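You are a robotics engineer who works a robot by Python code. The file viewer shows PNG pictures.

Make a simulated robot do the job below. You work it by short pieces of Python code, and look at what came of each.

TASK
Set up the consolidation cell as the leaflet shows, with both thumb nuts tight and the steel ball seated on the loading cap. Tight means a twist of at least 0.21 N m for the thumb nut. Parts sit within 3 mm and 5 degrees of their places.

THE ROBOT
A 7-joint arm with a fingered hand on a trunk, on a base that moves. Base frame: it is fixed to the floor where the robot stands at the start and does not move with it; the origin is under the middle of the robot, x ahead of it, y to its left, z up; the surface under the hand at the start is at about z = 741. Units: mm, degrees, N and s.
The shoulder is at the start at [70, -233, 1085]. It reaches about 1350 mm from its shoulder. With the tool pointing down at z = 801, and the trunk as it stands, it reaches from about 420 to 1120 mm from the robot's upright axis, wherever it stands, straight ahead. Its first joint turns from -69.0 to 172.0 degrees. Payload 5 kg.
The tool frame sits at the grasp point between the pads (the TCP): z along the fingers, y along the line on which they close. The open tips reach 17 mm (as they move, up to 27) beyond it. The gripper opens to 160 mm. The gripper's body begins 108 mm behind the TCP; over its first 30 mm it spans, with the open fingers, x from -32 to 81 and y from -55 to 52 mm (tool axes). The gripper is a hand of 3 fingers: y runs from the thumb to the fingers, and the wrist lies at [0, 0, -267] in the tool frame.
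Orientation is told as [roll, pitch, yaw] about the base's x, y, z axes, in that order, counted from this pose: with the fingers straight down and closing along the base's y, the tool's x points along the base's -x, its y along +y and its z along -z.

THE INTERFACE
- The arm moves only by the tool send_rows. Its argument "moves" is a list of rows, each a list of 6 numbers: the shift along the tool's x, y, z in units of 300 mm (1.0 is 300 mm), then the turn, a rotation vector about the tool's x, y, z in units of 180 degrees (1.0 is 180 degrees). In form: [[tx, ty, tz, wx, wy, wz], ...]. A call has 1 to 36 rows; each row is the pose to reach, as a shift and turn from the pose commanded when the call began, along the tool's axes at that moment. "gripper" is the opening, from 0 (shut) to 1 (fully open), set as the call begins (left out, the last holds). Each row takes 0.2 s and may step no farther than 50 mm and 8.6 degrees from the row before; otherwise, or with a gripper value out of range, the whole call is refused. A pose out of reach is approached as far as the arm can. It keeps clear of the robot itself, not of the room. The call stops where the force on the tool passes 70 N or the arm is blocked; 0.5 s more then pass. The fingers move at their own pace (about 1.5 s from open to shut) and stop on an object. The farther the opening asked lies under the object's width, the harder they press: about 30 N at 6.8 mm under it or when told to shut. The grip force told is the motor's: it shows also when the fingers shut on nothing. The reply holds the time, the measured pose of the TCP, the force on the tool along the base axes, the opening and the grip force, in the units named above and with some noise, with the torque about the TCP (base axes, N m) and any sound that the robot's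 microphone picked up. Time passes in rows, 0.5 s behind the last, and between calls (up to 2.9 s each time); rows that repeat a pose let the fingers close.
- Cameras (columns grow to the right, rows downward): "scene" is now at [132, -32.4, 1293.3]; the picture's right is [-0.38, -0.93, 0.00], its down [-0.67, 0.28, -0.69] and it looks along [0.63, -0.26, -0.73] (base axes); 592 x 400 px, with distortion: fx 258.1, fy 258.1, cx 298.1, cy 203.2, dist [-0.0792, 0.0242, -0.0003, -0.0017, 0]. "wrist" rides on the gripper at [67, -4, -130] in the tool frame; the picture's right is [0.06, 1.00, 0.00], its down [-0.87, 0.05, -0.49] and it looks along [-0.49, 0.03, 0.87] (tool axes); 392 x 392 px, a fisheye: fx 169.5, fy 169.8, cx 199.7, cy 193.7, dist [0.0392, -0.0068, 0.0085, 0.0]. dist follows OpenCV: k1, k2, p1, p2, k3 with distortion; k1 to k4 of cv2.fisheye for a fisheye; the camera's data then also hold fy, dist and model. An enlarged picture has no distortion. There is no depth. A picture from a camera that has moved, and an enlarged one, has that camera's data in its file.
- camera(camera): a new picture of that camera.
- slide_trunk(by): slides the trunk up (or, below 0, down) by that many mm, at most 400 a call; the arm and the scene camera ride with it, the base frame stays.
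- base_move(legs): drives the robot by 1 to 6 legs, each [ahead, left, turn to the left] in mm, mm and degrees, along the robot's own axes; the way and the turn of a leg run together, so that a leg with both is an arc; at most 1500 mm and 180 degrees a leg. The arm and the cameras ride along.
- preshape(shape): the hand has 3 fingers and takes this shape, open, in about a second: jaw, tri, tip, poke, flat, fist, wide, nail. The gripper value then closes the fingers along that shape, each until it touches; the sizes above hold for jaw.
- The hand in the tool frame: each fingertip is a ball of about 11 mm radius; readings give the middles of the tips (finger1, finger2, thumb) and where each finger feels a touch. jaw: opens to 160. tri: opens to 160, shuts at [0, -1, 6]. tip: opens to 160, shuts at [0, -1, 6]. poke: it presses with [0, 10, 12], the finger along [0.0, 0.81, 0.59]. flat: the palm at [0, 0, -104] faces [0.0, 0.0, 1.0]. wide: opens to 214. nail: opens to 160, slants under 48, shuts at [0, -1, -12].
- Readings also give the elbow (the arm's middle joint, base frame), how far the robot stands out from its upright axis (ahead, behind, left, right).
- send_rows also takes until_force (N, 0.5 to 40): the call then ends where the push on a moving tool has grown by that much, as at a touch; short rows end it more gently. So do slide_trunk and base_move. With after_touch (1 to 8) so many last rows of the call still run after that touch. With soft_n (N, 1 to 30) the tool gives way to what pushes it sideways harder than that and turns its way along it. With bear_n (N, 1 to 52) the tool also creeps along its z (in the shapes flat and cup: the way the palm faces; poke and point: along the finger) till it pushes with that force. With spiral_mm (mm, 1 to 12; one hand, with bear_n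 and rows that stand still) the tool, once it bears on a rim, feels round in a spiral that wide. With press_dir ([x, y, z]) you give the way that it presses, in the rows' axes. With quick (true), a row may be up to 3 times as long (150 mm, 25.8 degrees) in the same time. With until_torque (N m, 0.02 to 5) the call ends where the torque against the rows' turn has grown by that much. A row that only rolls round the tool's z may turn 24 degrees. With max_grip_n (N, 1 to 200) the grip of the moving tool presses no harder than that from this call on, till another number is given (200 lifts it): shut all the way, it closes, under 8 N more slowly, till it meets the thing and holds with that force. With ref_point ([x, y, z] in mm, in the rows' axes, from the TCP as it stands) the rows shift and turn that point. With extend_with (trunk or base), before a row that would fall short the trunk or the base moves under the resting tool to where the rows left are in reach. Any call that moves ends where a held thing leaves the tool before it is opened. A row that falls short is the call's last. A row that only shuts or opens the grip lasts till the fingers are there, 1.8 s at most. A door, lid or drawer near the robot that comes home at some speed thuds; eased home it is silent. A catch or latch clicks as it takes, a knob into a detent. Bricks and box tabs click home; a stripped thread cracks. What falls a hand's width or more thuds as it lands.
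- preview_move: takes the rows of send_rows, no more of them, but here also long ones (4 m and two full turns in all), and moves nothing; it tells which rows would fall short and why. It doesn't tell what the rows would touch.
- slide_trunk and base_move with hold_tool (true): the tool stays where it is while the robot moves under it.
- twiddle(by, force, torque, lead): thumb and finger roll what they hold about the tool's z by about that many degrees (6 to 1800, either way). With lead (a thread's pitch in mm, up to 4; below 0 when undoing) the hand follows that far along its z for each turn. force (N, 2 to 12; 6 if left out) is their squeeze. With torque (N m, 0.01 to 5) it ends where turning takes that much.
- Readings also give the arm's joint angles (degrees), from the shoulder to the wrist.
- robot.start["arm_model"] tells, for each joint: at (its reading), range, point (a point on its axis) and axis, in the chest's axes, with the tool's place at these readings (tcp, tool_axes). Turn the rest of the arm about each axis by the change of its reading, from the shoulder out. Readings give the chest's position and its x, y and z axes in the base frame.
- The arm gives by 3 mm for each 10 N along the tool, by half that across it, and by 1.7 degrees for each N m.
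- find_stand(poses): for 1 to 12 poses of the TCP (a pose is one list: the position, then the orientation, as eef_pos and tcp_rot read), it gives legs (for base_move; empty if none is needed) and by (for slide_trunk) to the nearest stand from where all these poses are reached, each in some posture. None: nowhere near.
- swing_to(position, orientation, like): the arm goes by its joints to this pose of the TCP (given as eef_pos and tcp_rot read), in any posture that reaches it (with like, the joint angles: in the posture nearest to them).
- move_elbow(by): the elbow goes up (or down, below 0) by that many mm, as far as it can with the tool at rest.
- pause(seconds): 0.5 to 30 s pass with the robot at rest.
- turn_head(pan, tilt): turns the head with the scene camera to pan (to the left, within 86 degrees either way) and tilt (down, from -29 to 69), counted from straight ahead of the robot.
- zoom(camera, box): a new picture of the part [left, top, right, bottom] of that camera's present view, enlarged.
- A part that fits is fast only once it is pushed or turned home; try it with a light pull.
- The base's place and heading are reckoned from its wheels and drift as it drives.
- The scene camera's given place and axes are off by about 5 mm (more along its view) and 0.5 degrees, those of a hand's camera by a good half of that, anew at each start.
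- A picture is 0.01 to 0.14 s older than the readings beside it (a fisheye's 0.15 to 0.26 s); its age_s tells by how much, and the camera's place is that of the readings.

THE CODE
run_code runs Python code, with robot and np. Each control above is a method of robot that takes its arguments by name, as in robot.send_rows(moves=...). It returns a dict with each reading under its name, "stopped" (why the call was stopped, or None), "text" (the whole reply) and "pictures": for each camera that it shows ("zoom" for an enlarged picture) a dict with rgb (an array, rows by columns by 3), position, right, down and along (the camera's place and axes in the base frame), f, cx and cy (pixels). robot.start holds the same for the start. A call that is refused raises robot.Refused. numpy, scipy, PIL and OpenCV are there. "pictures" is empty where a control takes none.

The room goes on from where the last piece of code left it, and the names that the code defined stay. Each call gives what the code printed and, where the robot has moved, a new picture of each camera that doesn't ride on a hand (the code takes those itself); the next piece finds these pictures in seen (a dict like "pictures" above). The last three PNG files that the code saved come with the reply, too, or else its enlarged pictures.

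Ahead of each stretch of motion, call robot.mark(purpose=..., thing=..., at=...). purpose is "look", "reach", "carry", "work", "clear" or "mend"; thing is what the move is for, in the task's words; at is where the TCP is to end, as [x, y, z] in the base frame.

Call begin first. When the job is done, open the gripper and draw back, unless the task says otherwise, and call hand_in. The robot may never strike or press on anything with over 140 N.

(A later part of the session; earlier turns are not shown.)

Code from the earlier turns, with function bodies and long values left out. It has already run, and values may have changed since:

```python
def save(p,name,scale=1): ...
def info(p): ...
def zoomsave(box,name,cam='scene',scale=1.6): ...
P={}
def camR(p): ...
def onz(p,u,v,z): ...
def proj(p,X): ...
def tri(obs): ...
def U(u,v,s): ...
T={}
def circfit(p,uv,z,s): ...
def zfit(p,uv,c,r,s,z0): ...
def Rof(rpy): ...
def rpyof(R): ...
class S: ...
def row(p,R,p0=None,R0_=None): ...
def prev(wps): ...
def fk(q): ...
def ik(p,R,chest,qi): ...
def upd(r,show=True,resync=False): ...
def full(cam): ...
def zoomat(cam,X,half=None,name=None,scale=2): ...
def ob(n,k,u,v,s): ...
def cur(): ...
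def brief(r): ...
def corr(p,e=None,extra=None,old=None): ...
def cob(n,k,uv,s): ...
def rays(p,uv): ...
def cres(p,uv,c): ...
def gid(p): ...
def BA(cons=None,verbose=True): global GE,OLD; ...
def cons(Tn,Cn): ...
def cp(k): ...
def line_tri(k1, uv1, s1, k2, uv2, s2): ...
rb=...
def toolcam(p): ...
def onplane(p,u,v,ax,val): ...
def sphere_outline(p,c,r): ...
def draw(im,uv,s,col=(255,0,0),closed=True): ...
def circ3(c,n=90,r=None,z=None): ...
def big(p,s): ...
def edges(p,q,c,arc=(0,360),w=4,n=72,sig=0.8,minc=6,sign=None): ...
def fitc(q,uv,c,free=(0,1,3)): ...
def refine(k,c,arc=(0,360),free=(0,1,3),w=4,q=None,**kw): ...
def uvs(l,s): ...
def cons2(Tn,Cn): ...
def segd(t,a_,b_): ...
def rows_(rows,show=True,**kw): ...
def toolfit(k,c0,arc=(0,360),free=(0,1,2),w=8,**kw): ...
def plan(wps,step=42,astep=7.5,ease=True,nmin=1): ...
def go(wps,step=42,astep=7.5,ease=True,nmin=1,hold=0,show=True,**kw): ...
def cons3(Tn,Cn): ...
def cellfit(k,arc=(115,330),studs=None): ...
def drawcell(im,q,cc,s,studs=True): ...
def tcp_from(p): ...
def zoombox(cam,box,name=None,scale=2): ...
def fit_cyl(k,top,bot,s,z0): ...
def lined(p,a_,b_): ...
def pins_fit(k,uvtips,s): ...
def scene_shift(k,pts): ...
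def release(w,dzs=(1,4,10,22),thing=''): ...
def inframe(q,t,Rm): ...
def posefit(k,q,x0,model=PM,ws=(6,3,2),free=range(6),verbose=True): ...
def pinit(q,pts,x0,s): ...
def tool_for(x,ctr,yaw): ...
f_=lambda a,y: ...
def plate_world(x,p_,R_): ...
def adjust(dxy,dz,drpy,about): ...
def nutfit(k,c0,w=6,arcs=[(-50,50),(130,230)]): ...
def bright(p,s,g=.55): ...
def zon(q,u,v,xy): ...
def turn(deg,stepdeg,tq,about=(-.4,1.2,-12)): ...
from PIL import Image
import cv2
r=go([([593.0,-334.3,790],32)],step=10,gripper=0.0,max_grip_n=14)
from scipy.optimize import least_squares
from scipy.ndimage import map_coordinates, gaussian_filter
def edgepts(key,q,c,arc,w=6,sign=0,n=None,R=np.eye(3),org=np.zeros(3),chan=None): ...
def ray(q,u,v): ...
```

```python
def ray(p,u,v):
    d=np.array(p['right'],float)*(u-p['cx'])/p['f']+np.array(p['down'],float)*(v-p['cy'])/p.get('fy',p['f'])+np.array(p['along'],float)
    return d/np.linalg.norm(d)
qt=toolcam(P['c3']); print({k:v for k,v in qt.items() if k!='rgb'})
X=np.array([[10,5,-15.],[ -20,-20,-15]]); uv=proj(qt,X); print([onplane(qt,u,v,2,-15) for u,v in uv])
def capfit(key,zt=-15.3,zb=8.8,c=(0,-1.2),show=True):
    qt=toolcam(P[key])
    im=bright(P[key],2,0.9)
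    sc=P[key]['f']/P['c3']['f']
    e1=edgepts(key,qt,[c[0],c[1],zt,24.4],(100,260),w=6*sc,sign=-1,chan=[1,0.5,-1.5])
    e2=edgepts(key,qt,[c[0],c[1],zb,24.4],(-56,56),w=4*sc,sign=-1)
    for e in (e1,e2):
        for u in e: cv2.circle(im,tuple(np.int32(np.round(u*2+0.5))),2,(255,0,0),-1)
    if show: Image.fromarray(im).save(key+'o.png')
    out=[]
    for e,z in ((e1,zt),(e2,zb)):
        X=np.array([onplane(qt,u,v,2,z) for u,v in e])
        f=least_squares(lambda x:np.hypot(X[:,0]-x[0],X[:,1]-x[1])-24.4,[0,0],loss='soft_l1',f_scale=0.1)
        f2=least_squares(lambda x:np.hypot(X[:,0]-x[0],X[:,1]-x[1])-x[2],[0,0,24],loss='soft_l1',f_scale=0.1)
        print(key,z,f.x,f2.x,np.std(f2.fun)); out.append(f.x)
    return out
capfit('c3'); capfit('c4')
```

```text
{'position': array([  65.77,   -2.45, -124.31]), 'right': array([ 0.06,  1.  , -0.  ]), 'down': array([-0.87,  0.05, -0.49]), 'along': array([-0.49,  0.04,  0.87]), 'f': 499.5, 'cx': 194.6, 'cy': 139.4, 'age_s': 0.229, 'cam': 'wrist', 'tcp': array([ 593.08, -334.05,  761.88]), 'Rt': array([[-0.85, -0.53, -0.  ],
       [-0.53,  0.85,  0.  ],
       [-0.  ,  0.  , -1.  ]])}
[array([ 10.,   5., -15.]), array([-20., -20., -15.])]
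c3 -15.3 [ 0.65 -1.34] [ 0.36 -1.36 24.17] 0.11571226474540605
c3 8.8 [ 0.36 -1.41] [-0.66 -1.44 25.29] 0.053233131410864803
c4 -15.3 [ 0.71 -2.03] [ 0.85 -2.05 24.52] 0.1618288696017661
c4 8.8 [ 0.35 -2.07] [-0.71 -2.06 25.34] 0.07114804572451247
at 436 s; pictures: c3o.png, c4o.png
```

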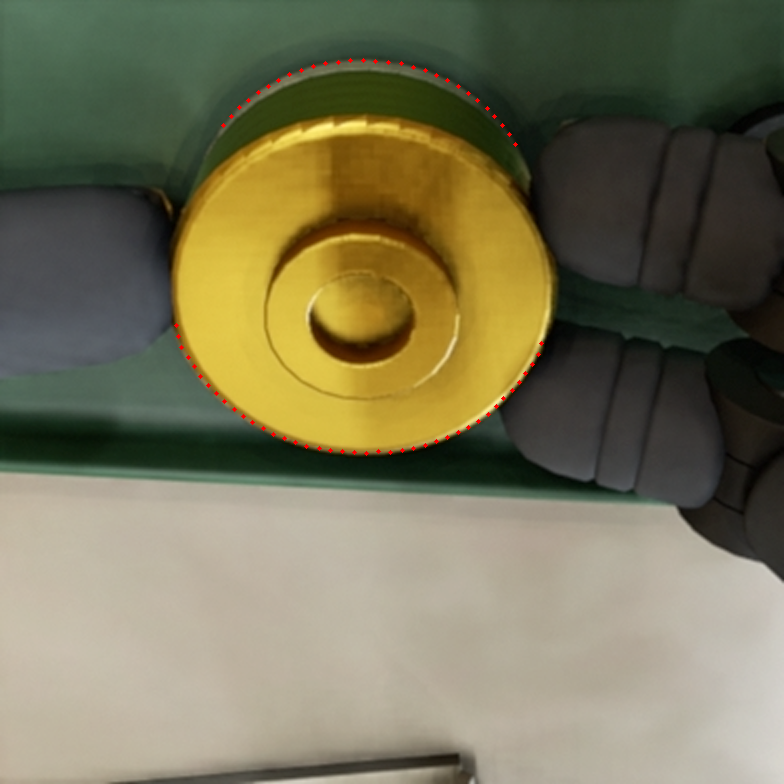

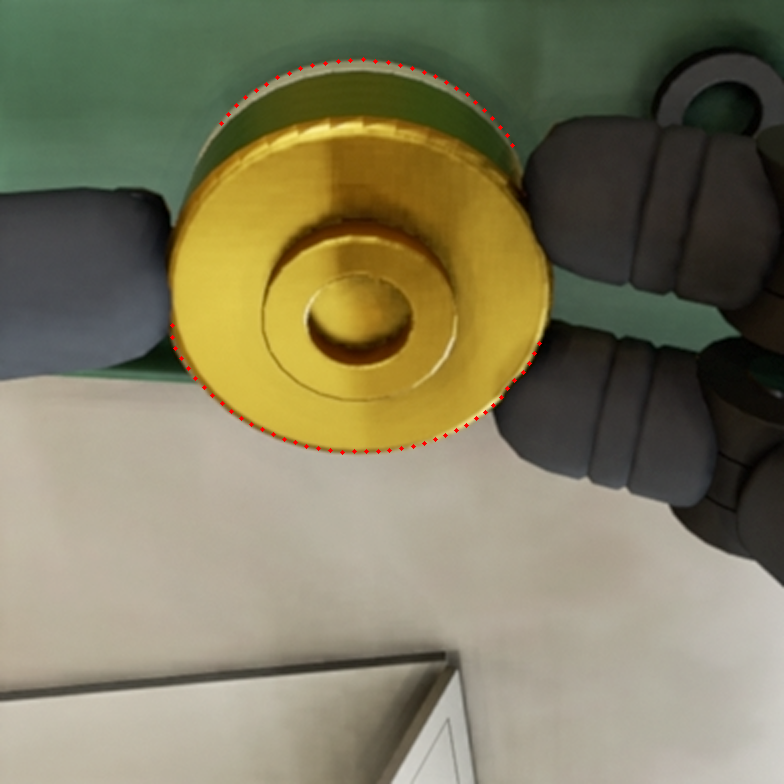

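```python
r=go([([583,-305,835],33),([560,-190,862],37),([668,-22,866],42.7),([698.5,5.0,856],42.7),([698.5,5.0,836],42.7)],step=38)
r=robot.pause(seconds=0.5); upd(r)
P['c5']=zoombox('wrist',[130,105,270,265],'c5.png')
P['c5s']=zoomat('scene',np.array([700,2,820.]),40,'c5s.png')
print(r['eef_pos'],r['tcp_rot'],r['contact_force'])
```

```text
13 rows; cmd [698.5   5.  836.    0.    0.   42.7] err [-0.6  2.4  0.4  0.2  0.  -0.4]
{'stopped': None, 'time_s': 438.7, 'eef_pos': [697.9, 7.4, 836.4], 'tcp_rot': [0.2, 0.0, 42.3], 'contact_force': [-0.1, 0.4, -2.7], 'moment': [0.01, 0.01, 0.01], 'width': 42.8, 'grasp_force': 14.4, 'fingertips': [[15.0, 27.7, -13.4], [-14.3, 26.9, -13.2], [0.0, -35.6, -10.5]], 'touch': [[11.2, 20.5, -10.8], [-10.1, 21.5, -8.1], [-0.5, -26.9, -11.3]], "joints allow a turn about the tool's z of": [140.0, -110.0]}
  q [121.7, -9.4, -115.3, 91.1, -58.4, 30.5, 36.7] chest [-18.2, 3.4, 1084.6]
time_s: 439.2
eef_pos: [698.1, 7.3, 836.4]
tcp_rot: [0.2, 0.0, 42.3]
contact_force: [-0.6, 0.2, -3.1]
mean force: [0.47, 0.24, -3.57]
moment: [-0.03, 0.0, 0.0]
width: 42.8
grasp_force: 14.1
shape: nail
fingertips: [[15.0, 27.7, -13.4], [-14.3, 26.9, -13.2], [0.0, -35.6, -10.5]]
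touch: [[11.1, 20.0, -10.6], [-10.1, 20.6, -7.9], [-0.7, -26.3, -11.1]]
joint angles: [121.7, -9.4, -115.3, 91.2, -58.3, 30.5, 36.7]
elbow: [434.1, -308.4, 1359.5]
trunk travel left (down, up): [-477.0, 463.0]
robot x, y, heading: [-23.9, 0.6, -23.2]
stands out: [754.0, 280.0, 349.0, 313.0]
chest position: [-18.1, 3.4, 1084.6]
chest axes: [[0.9188, -0.3947, -0.0047], [0.3947, 0.9188, 0.0003], [0.0043, -0.0021, 1.0]]
head pan, tilt: [2.9, 46.5]
[698.1, 7.3, 836.4] [0.2, 0.0, 42.3] [-0.6, 0.2, -3.1]
at 439 s; pictures: scene, c5.png, c5s.png
```

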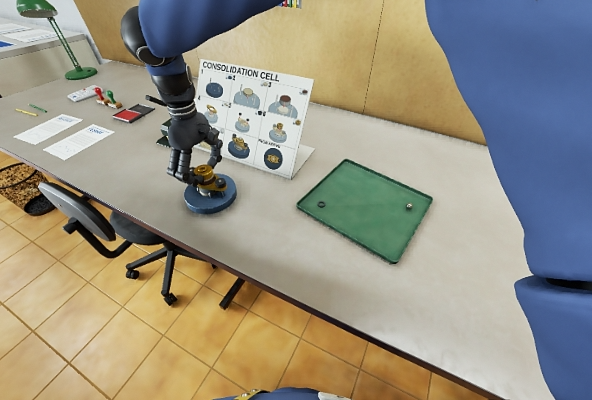

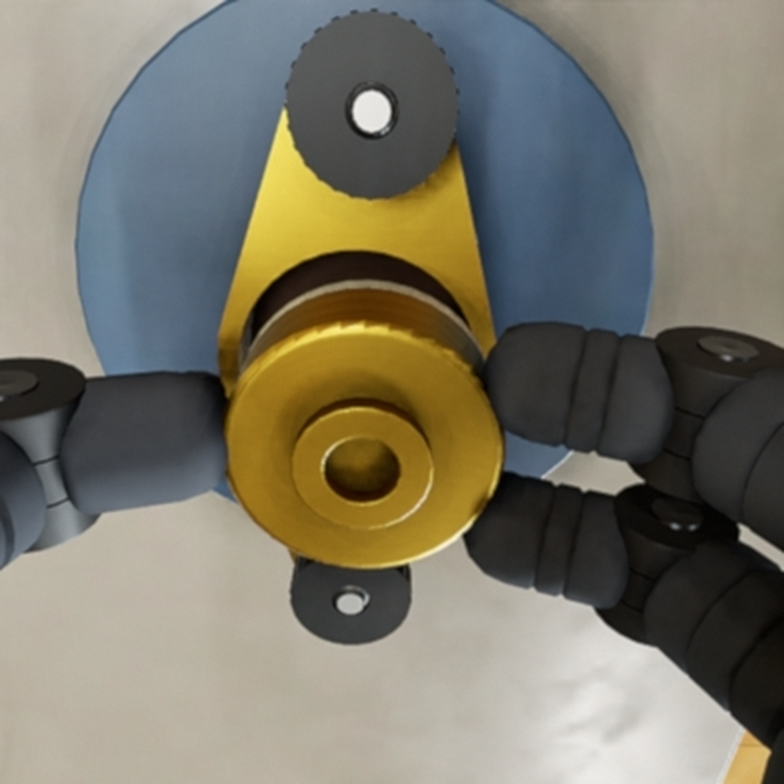

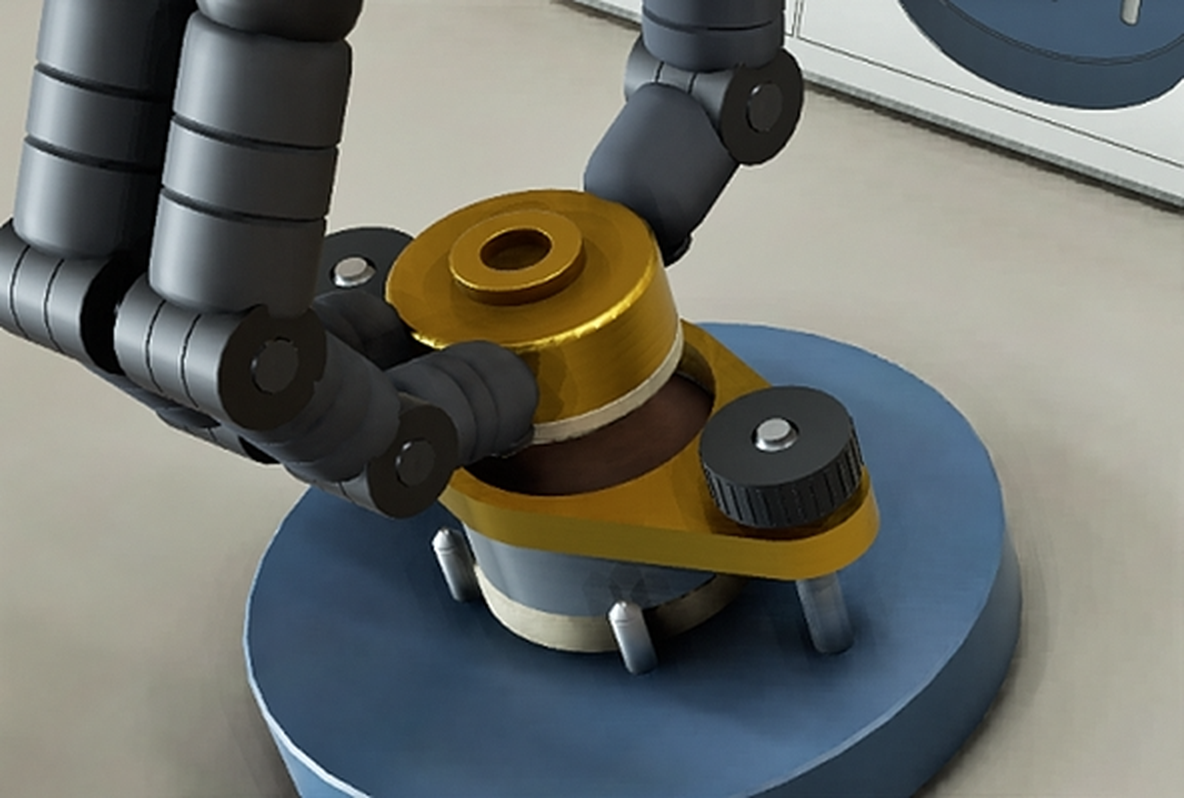

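```python
P['c6']=zoombox('wrist',[140,150,260,270],'c6.png')
capfit('c6',c=(0.3,-2))
p=P['c5']; qt=toolcam(p); print(p['tcp'])
zs=p['tcp'][2]-833.25; zp=p['tcp'][2]-817
def blob(key,u,v,r=14,thr=0.6):
    g=P[key]['rgb'].astype(float).mean(2); u,v=U(u,v,2); 
    yy,xx=np.mgrid[:g.shape[0],:g.shape[1]]; m=(np.hypot(xx-u,yy-v)<r)
    t=g[m].min()+thr*(g[m].max()-g[m].min()); mm=m&(g>t); return xx[mm].mean(),yy[mm].mean()
bB=blob('c5',372,110); bA=blob('c5',350,602,9)
XB=onplane(qt,*bB,2,zs); XA=onplane(qt,*bA,2,zs); print(XB,XA,np.linalg.norm(XA-XB),(XA+XB)/2)
e=edgepts('c5',qt,[0.5,-3.5,zp,25.25],(-56,56),w=5,sign=1)
X=np.array([onplane(qt,u,v,2,zp) for u,v in e])
f=least_squares(lambda x:np.hypot(X[:,0]-x[0],X[:,1]-x[1])-25.25,[0,0],loss='soft_l1',f_scale=0.1); print('bore',f.x,np.std(f.fun))
im=bright(p,2,0.9)
for u in e: cv2.circle(im,tuple(np.int32(np.round(u*2+0.5))),2,(255,0,0),-1)
Image.fromarray(im).save('c5o.png')
```

```text
c6 -15.3 [ 0.95 -2.73] [ 0.44 -2.69 24.  ] 0.2817996841134758
c6 8.8 [ 0.45 -2.43] [-0.75 -2.44 25.47] 0.06115875090691032
[699.09   6.31 837.14]
[53.91 -4.22  3.89] [-50.05  -3.51   3.89] 103.96238712872571 [ 1.93 -3.87  3.89]
bore [ 1.9  -4.79] 0.08654076692325545
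at 439 s; pictures: c6.png, c6o.png, c5o.png
```

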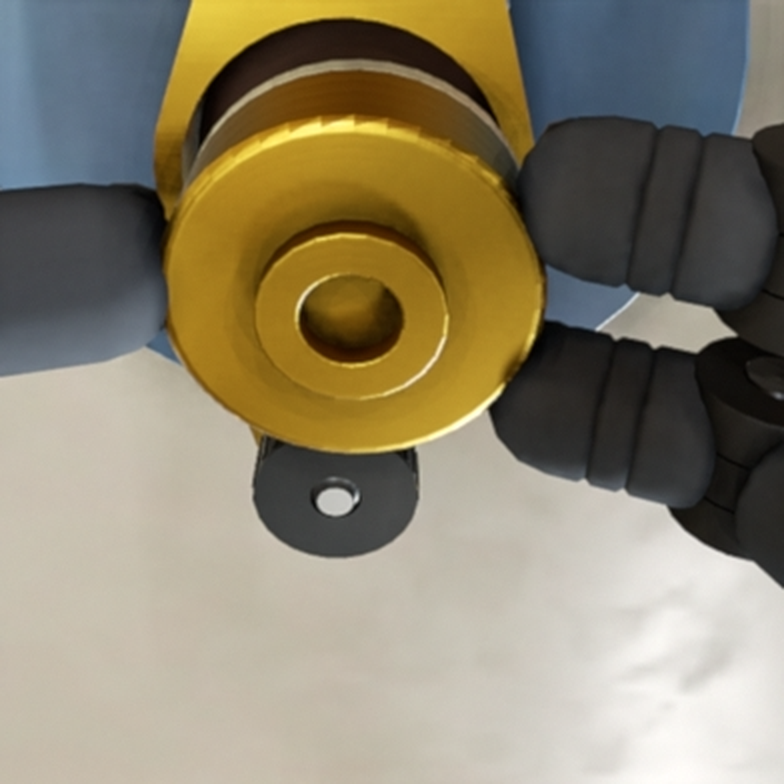

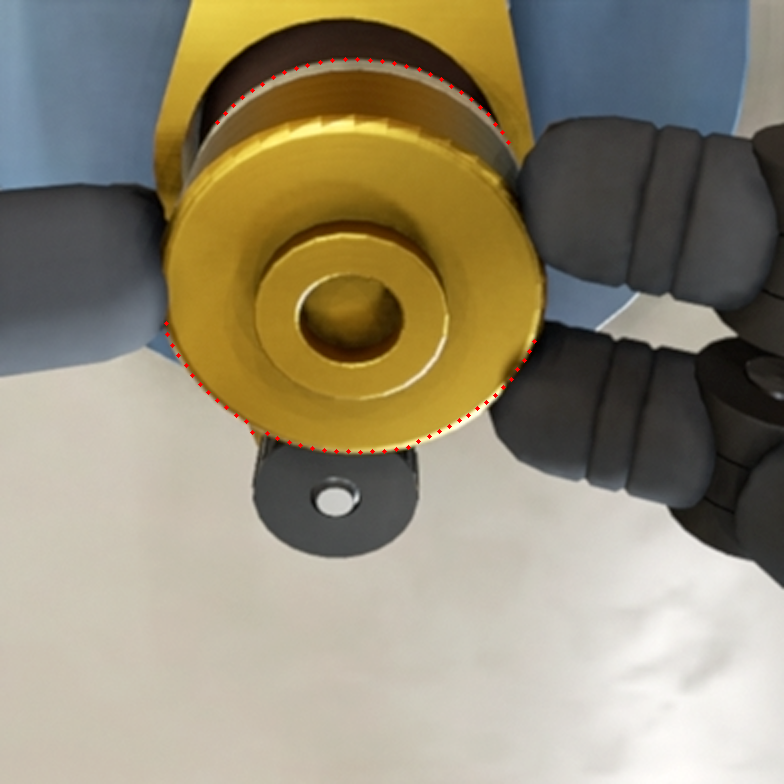

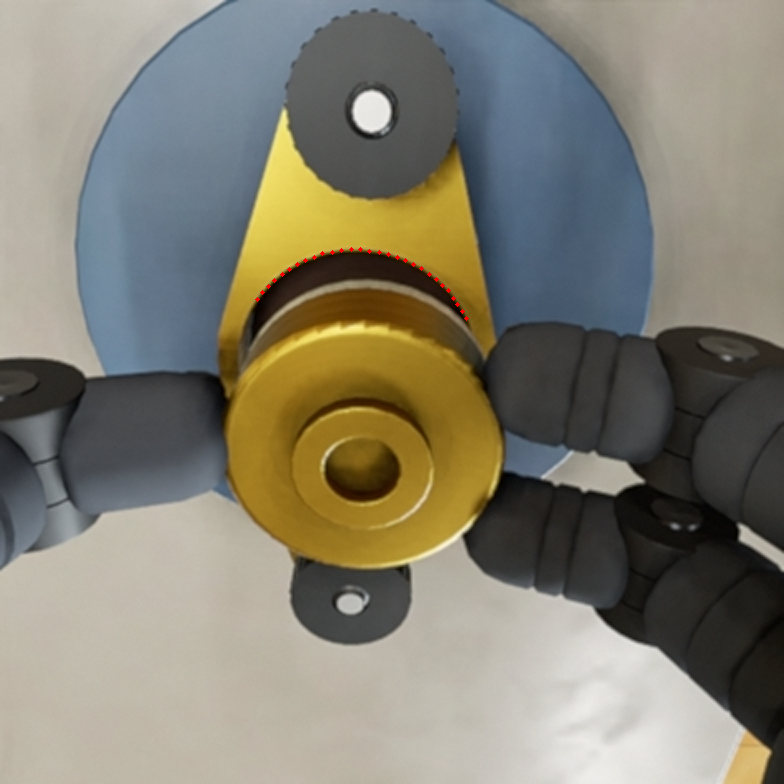

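```python
print(P['c6']['tcp'])
r=go([([698.7,3.0,828.0],42.7)],step=4,until_force=3)
def borefit(key,c0=(0.5,-2.5)):
    p=P[key]; qt=toolcam(p); zp=p['tcp'][2]-817; sc=p['f']/P['c5']['f']
    e=edgepts(key,qt,[c0[0],c0[1],zp,25.25],(-56,56),w=3*sc,sign=1,chan=[1,0.7,-1.7])
    X=np.array([onplane(qt,u,v,2,zp) for u,v in e])
    f=least_squares(lambda x:np.hypot(X[:,0]-x[0],X[:,1]-x[1])-25.25,[0,0],loss='soft_l1',f_scale=0.1); print('bore',f.x,np.std(f.fun))
    im=bright(p,2,0.9)
    for u in e: cv2.circle(im,tuple(np.int32(np.round(u*2+0.5))),2,(255,0,0),-1)
    Image.fromarray(im).save(key+'b.png'); return f.x
P['c7']=zoombox('wrist',[130,100,270,260],'c7.png')
P['c8']=zoombox('wrist',[155,135,245,225],'c8.png')
print(P['c7']['tcp'],P['c8']['tcp'])
```

```text
[699.09   6.31 837.14]
4 rows; cmd [698.7   3.  828.    0.    0.   42.7] err [ 1.1  1.3 -0.1  0.2  0.  -0.5]
{'stopped': None, 'time_s': 440.4, 'eef_pos': [699.8, 4.3, 827.9], 'tcp_rot': [0.2, 0.0, 42.2], 'contact_force': [0.6, -0.3, -1.7], 'moment': [0.03, 0.02, -0.02], 'width': 42.8, 'grasp_force': 14.4, 'fingertips': [[15.0, 27.7, -13.4], [-14.3, 26.9, -13.2], [0.0, -35.6, -10.5]], 'touch': [[11.7, 19.8, -11.1], [-10.1, 21.1, -8.4], [-1.0, -27.2, -10.9]], "joints allow a turn about the tool's z of": [140.0, -110.0]}
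  q [121.1, -9.4, -115.7, 91.1, -58.2, 29.9, 36.6] chest [-18.1, 3.4, 1084.6]
[700.43   3.11 827.79] [700.43   3.11 827.79]
at 440 s; pictures: scene, c7.png, c8.png
```

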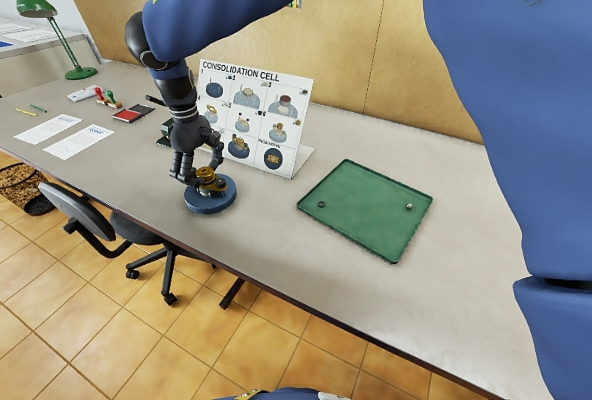

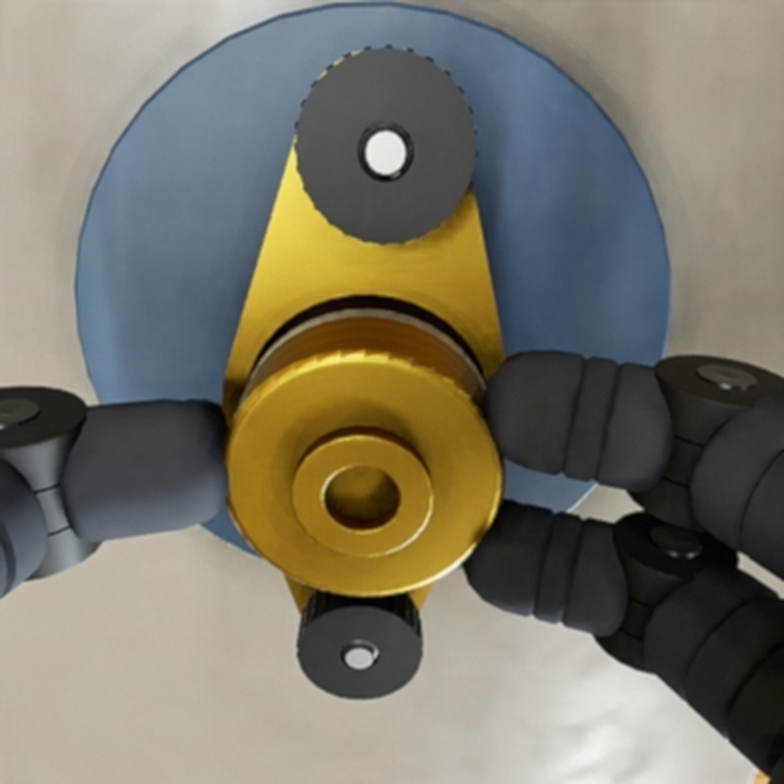

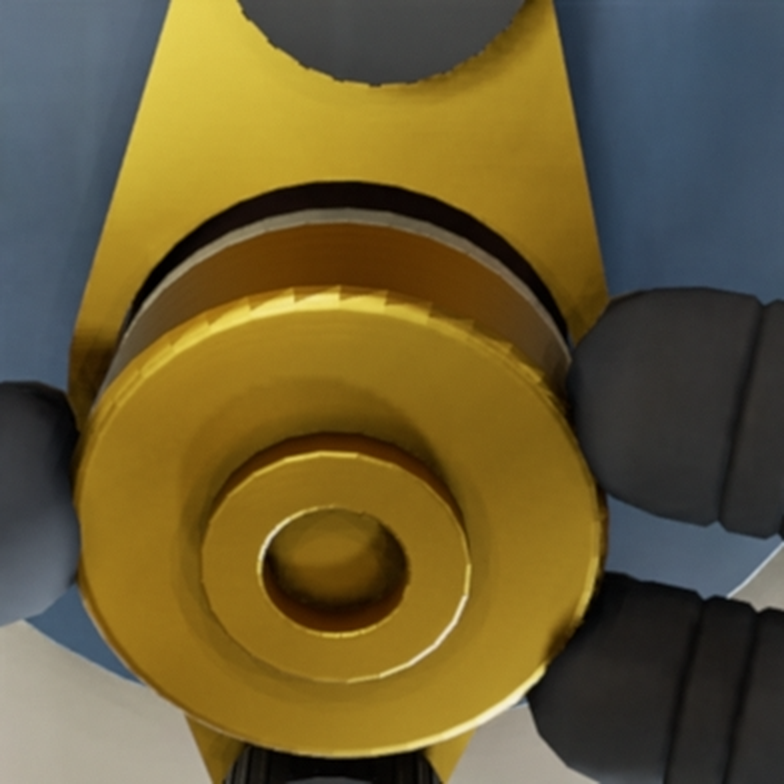

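```python
b=borefit('c8',(1.8,-2.0)); c=capfit('c8',c=(0.4,-2.4))
p=P['c7']; qt=toolcam(p); zs=p['tcp'][2]-833.25
bB=blob('c7',385,152); bA=blob('c7',359,657,9)
XB=onplane(qt,*bB,2,zs); XA=onplane(qt,*bA,2,zs); print(XB,XA,np.linalg.norm(XA-XB),(XA+XB)/2)
```

```text
bore [ 1.47 -2.47] 0.06332004134053439
c8 -15.3 [ 0.85 -2.71] [ 0.5  -2.7  24.18] 0.48493370135556846
c8 8.8 [ 0.42 -2.48] [-0.78 -2.45 25.47] 0.04753449716397954
[53.27 -1.93 -5.46] [-49.29  -1.24  -5.46] 102.57095318111038 [ 1.99 -1.59 -5.46]
at 440 s; pictures: c8b.png, c8o.png
```

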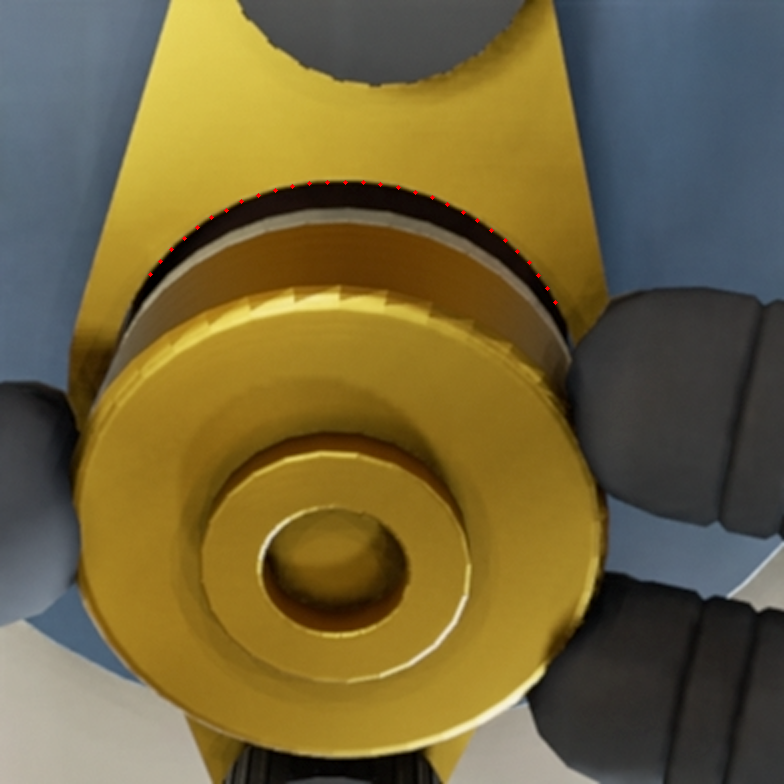

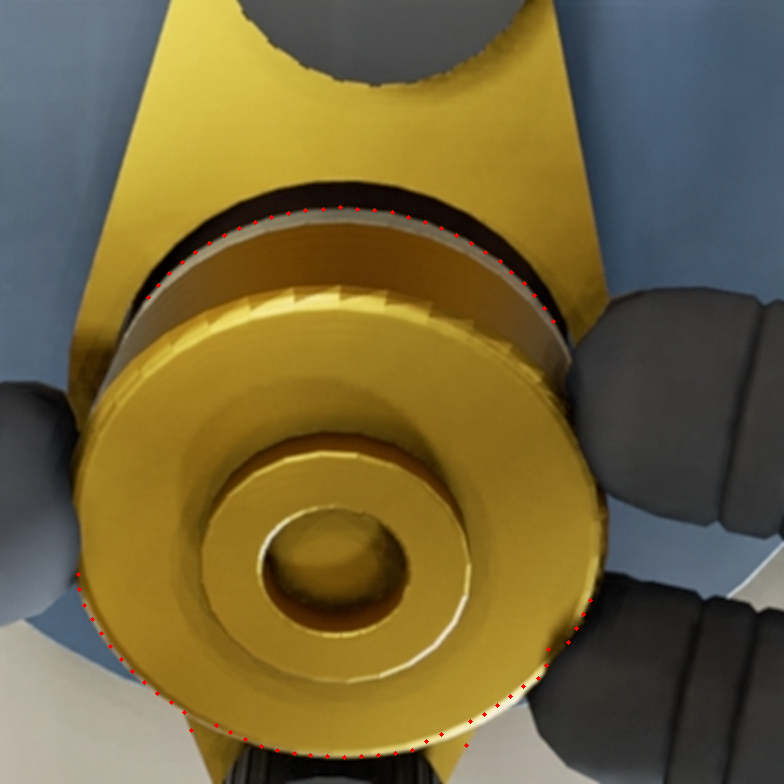

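```python
r=go([([697.85,2.6,827.2],42.7),([697.8,2.7,813.5],42.7)],step=1.5,ease=False,until_force=4)
P['c9']=zoombox('wrist',[155,135,245,225],'c9.png')
P['c9s']=zoomat('scene',np.array([700,2,820.]),30,'c9s.png')
print(P['c9']['tcp'])
```

```text
10 rows; cmd [697.8    2.63 818.59   0.     0.    42.7 ] err [ 1.4   1.07  0.01  0.1   0.   -0.4 ]
{'stopped': "stopped in row 10: the force on the tool changed by as much as was asked; the commanded pose now lies on the row's line, as far along as the tool got", 'time_s': 442.9, 'eef_pos': [699.2, 3.7, 818.6], 'tcp_rot': [0.1, 0.0, 42.3], 'contact_force': [0.0, 0.3, -1.0], 'moment': [-0.02, -0.03, 0.01], 'width': 43.9, 'grasp_force': 13.9, 'fingertips': [[15.3, 27.2, -13.0], [-14.9, 28.4, -14.5], [0.0, -35.6, -10.5]], 'touch': [[9.6, 21.1, -8.8], [-8.8, 20.6, -6.8], [-1.0, -27.6, -9.3]], "joints allow a turn about the tool's z of": [140.0, -120.0], 'stopped in row 10': "the force on the tool changed by as much as was asked; the commanded pose now lies on the row's line, as far along as the tool got"}
  q [120.3, -9.5, -115.9, 91.4, -58.0, 29.0, 36.8] chest [-18.2, 3.4, 1084.5]
[699.18   4.75 818.19]
at 443 s; pictures: scene, c9.png, c9s.png
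```

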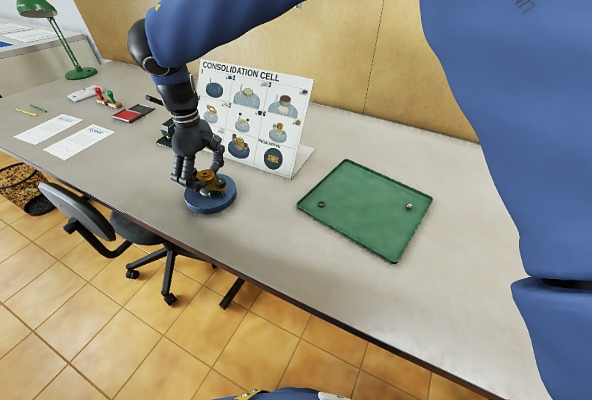

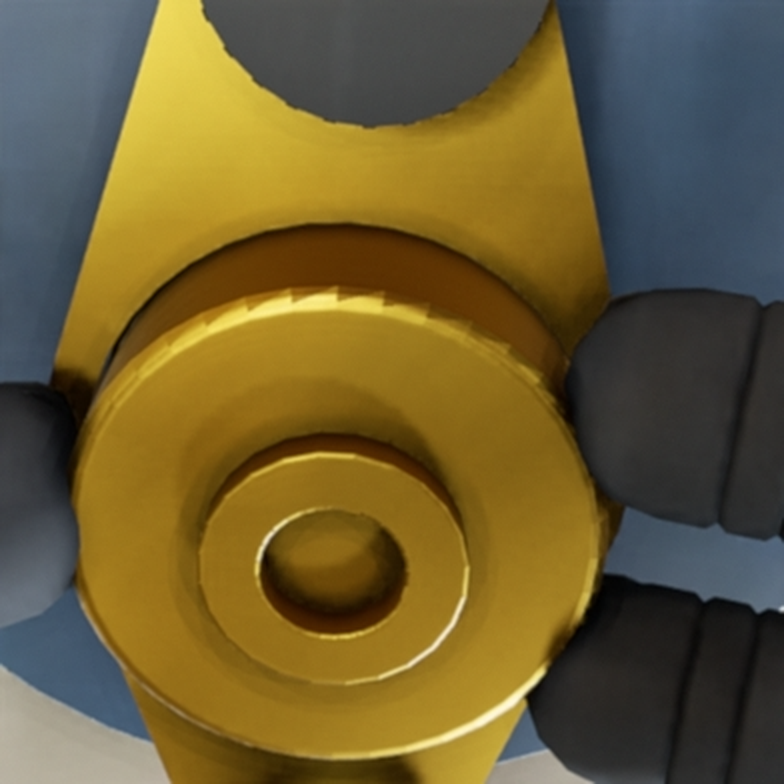

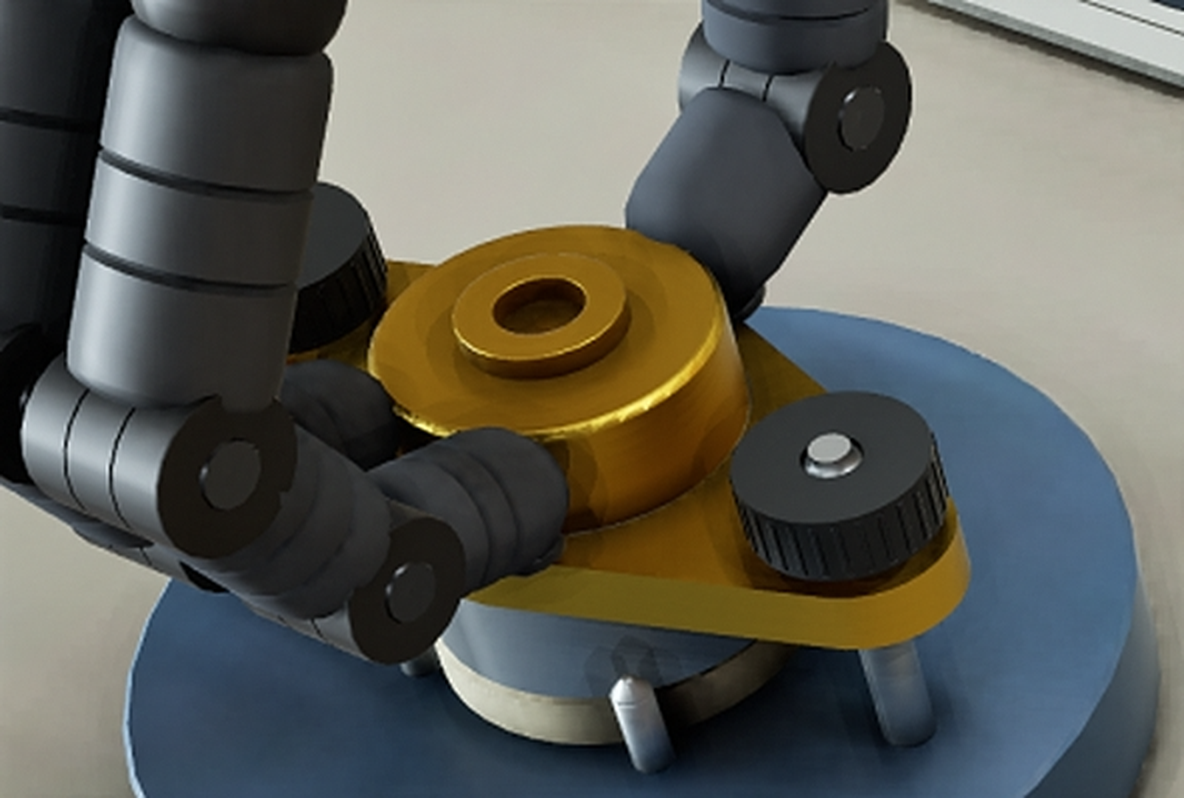

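```python
r=go([([697.8,2.63,814.3],42.7)],step=1.0,ease=False,until_force=5)
P['c10']=zoombox('wrist',[155,135,245,225],'c10.png')
P['c10s']=zoomat('scene',np.array([700,2,820.]),30,'c10s.png')
print(P['c10']['tcp'])
```

```text
5 rows; cmd [697.8    2.63 818.3    0.     0.    42.7 ] err [ 1.6   0.97 -0.   -0.1   0.   -0.4 ]
{'stopped': "stopped in row 5: the force on the tool changed by as much as was asked; the commanded pose now lies on the row's line, as far along as the tool got", 'time_s': 444.4, 'eef_pos': [699.4, 3.6, 818.3], 'tcp_rot': [-0.1, 0.0, 42.3], 'contact_force': [0.7, 1.6, -1.4], 'moment': [0.0, -0.03, 0.03], 'width': 44.0, 'grasp_force': 14.0, 'fingertips': [[14.8, 28.5, -13.4], [-14.9, 28.4, -14.5], [0.0, -35.6, -10.5]], 'touch': [[10.5, 19.8, -8.8], [-9.2, 20.8, -7.3], [-0.5, -27.0, -10.3]], "joints allow a turn about the tool's z of": [140.0, -120.0], 'stopped in row 5': "the force on the tool changed by as much as was asked; the commanded pose now lies on the row's line, as far along as the tool got"}
  q [120.3, -9.5, -115.8, 91.5, -58.1, 28.7, 36.8] chest [-18.2, 3.4, 1084.5]
[699.01   2.89 817.22]
at 444 s; pictures: scene, c10.png, c10s.png
```

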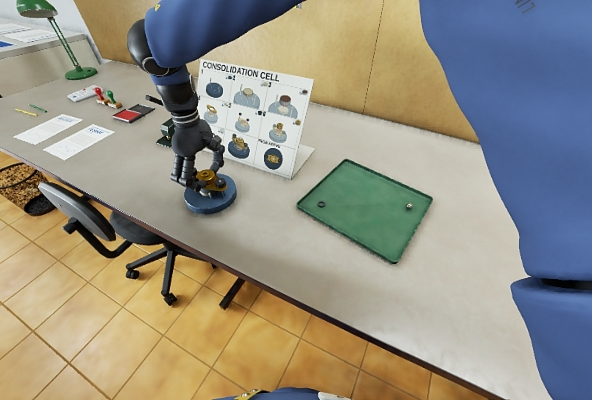

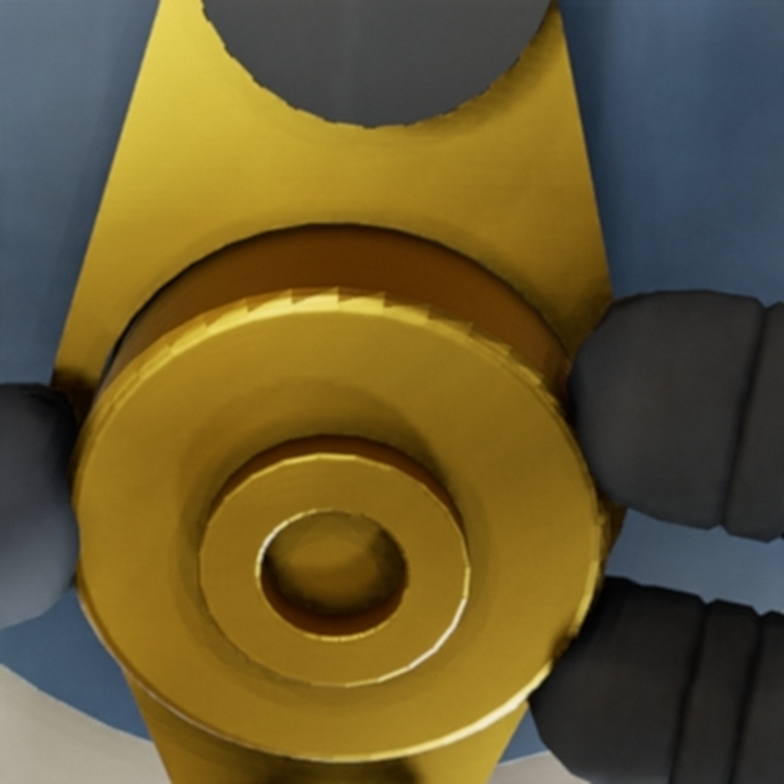

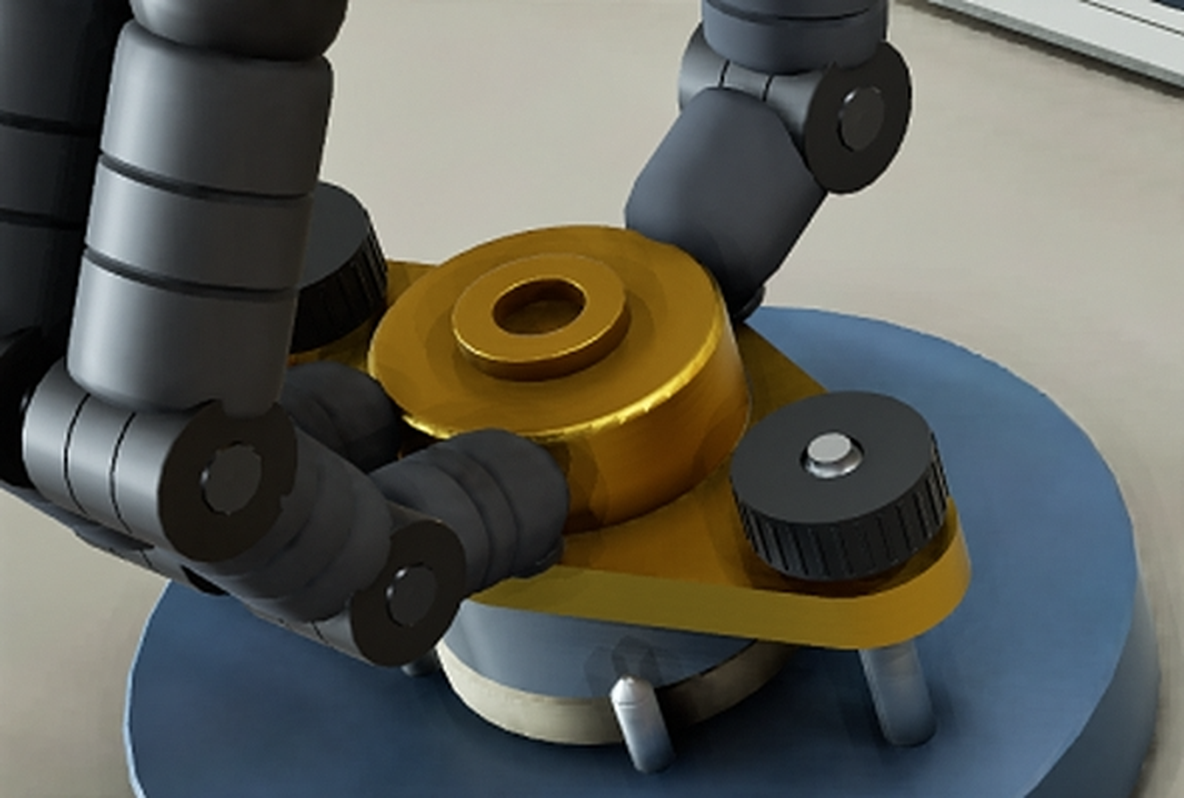

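```python
r=release(50,dzs=(0.5,1.5,4,10,20,32),thing='loading cap')
print(r['text'])
P['c11']=zoombox('wrist',[155,120,245,210],'c11.png')
P['c11s']=zoomat('scene',np.array([700,2,820.]),30,'c11s.png')
print(P['c11']['tcp'])
```

```text
None 49.4 [-0.6, 0.1, 0.7]
time_s: 446.8
eef_pos: [698.2, 3.2, 847.9]
tcp_rot: [0.0, 0.0, 42.2]
contact_force: [-0.6, 0.1, 0.7]
moment: [0.05, -0.05, -0.01]
width: 49.4
grasp_force: 0.0
shape: nail
fingertips: [[15.5, 35.3, -9.7], [-15.2, 35.1, -10.3], [0.0, -37.2, -11.0]]
joint angles: [122.1, -8.9, -114.5, 91.2, -59.4, 30.8, 36.2]
elbow: [434.0, -313.4, 1364.6]
joints allow a turn about the tool's z of: [140.0, -120.0]
trunk travel left (down, up): [-476.0, 464.0]
robot x, y, heading: [-23.9, 0.6, -23.3]
stands out: [755.0, 280.0, 348.0, 313.0]
chest position: [-18.4, 3.4, 1084.6]
chest axes: [[0.9188, -0.3948, -0.0045], [0.3948, 0.9188, 0.0004], [0.004, -0.0021, 1.0]]
head pan, tilt: [2.9, 46.5]
[699.17   2.02 847.61]
at 447 s; pictures: scene, c11.png, c11s.png
```

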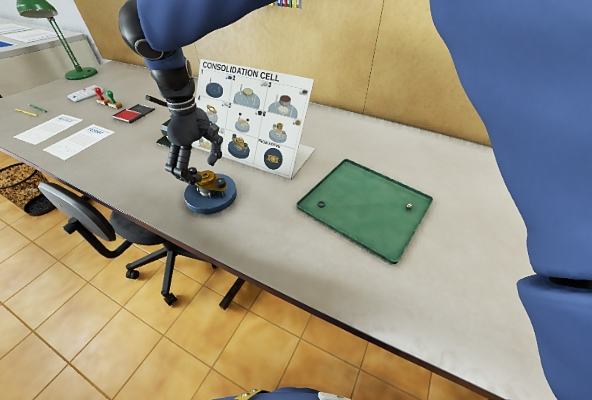

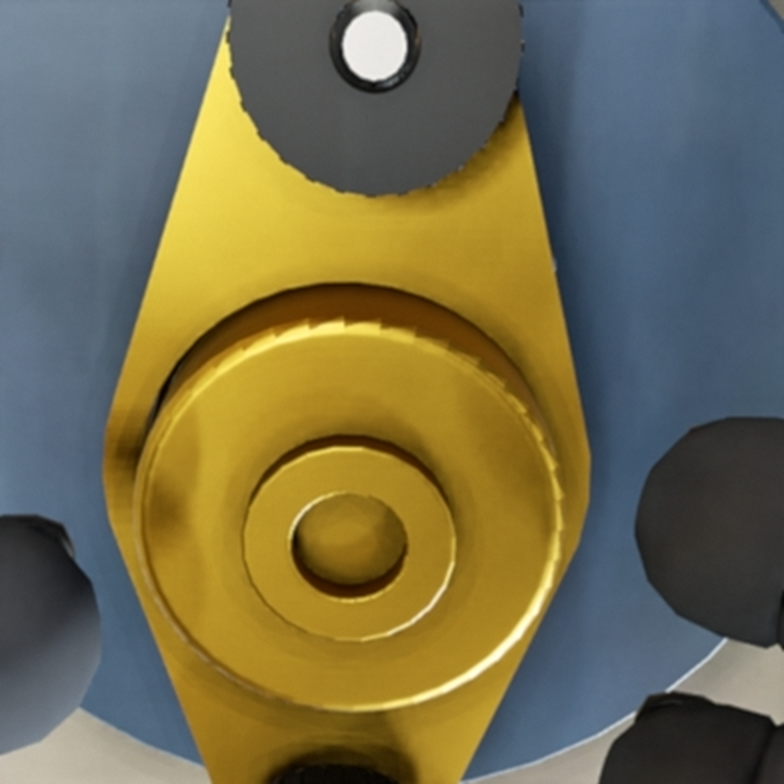

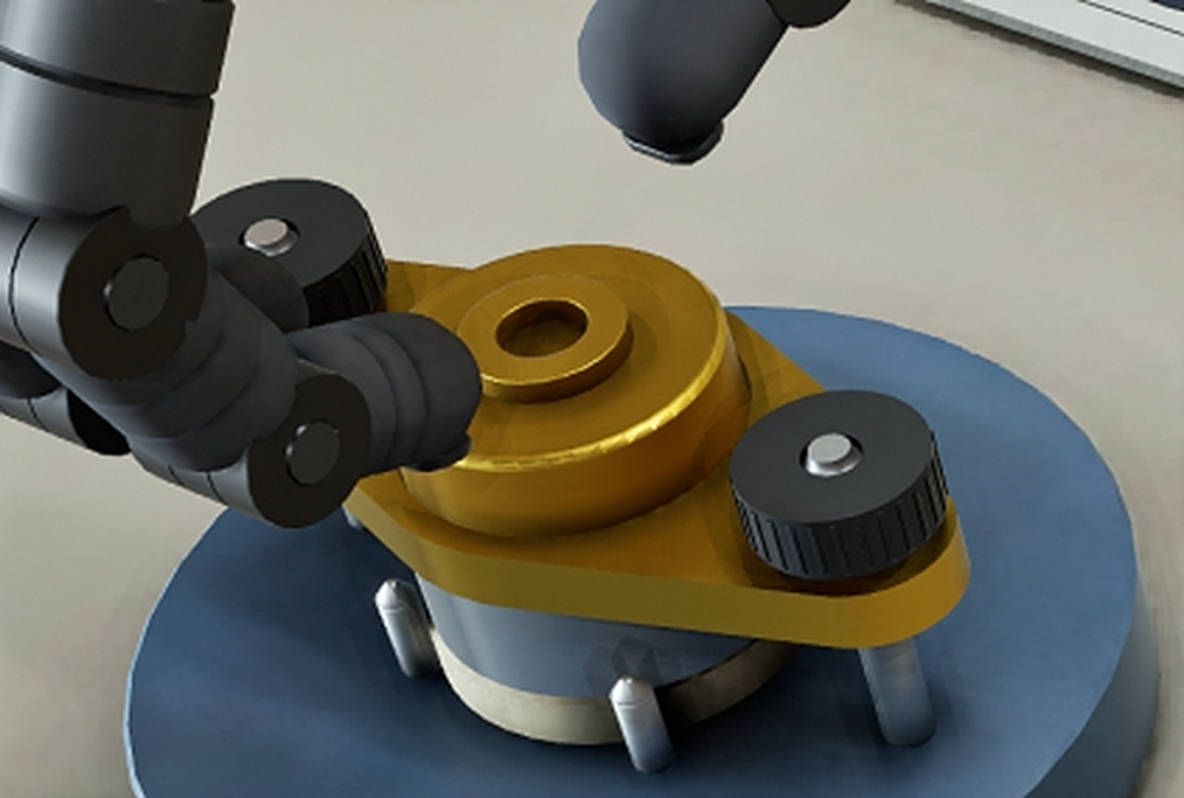

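```python
p=P['c11']; qt=toolcam(p); q=corr(p); zb=p['tcp'][2]-834.6
for nm,(u,v) in {'L':(244,543),'R':(456,540),'T':(350,447),'Bo':(350,640),'sL':(291,546),'sR':(408,545),'sT':(350,493),'sB':(350,602),'B':(375,45)}.items():
    uu,vv=U(u,v,2); print(nm,onplane(qt,uu,vv,2,zb),onz(q,uu,vv,834.6))
P['t1']=zoombox('scene',[285,150,445,272],'t1.png')
P['t2']=zoomat('scene',T['ball'],15,'t2.png')
q=corr(P['t2']); im=bright(P['t2'],2,0.9)
draw(im,sphere_outline(q,T['ball'],rb),2); Image.fromarray(im).save('t2o.png'); print(rb)
```

```text
L [  0.25 -13.84  13.01] [708.3   -8.41 834.6 ]
R [ 2.09  9.61 13.01] [691.15   7.7  834.6 ]
T [12.28 -2.67 13.01] [691.88  -8.24 834.6 ]
Bo [-11.34  -1.48  13.01] [708.54   8.52 834.6 ]
sL [ 0.21 -8.62 13.01] [704.82  -4.52 834.6 ]
sR [ 1.14  4.34 13.01] [695.4    4.43 834.6 ]
sT [ 6.97 -2.4  13.01] [695.63  -4.47 834.6 ]
sB [-6.4  -1.73 13.01] [705.06   5.01 834.6 ]
B [51.91 -2.35 13.01] [662.35 -34.66 834.6 ]
9.278753391291252
at 447 s; pictures: t1.png, t2.png, t2o.png
```

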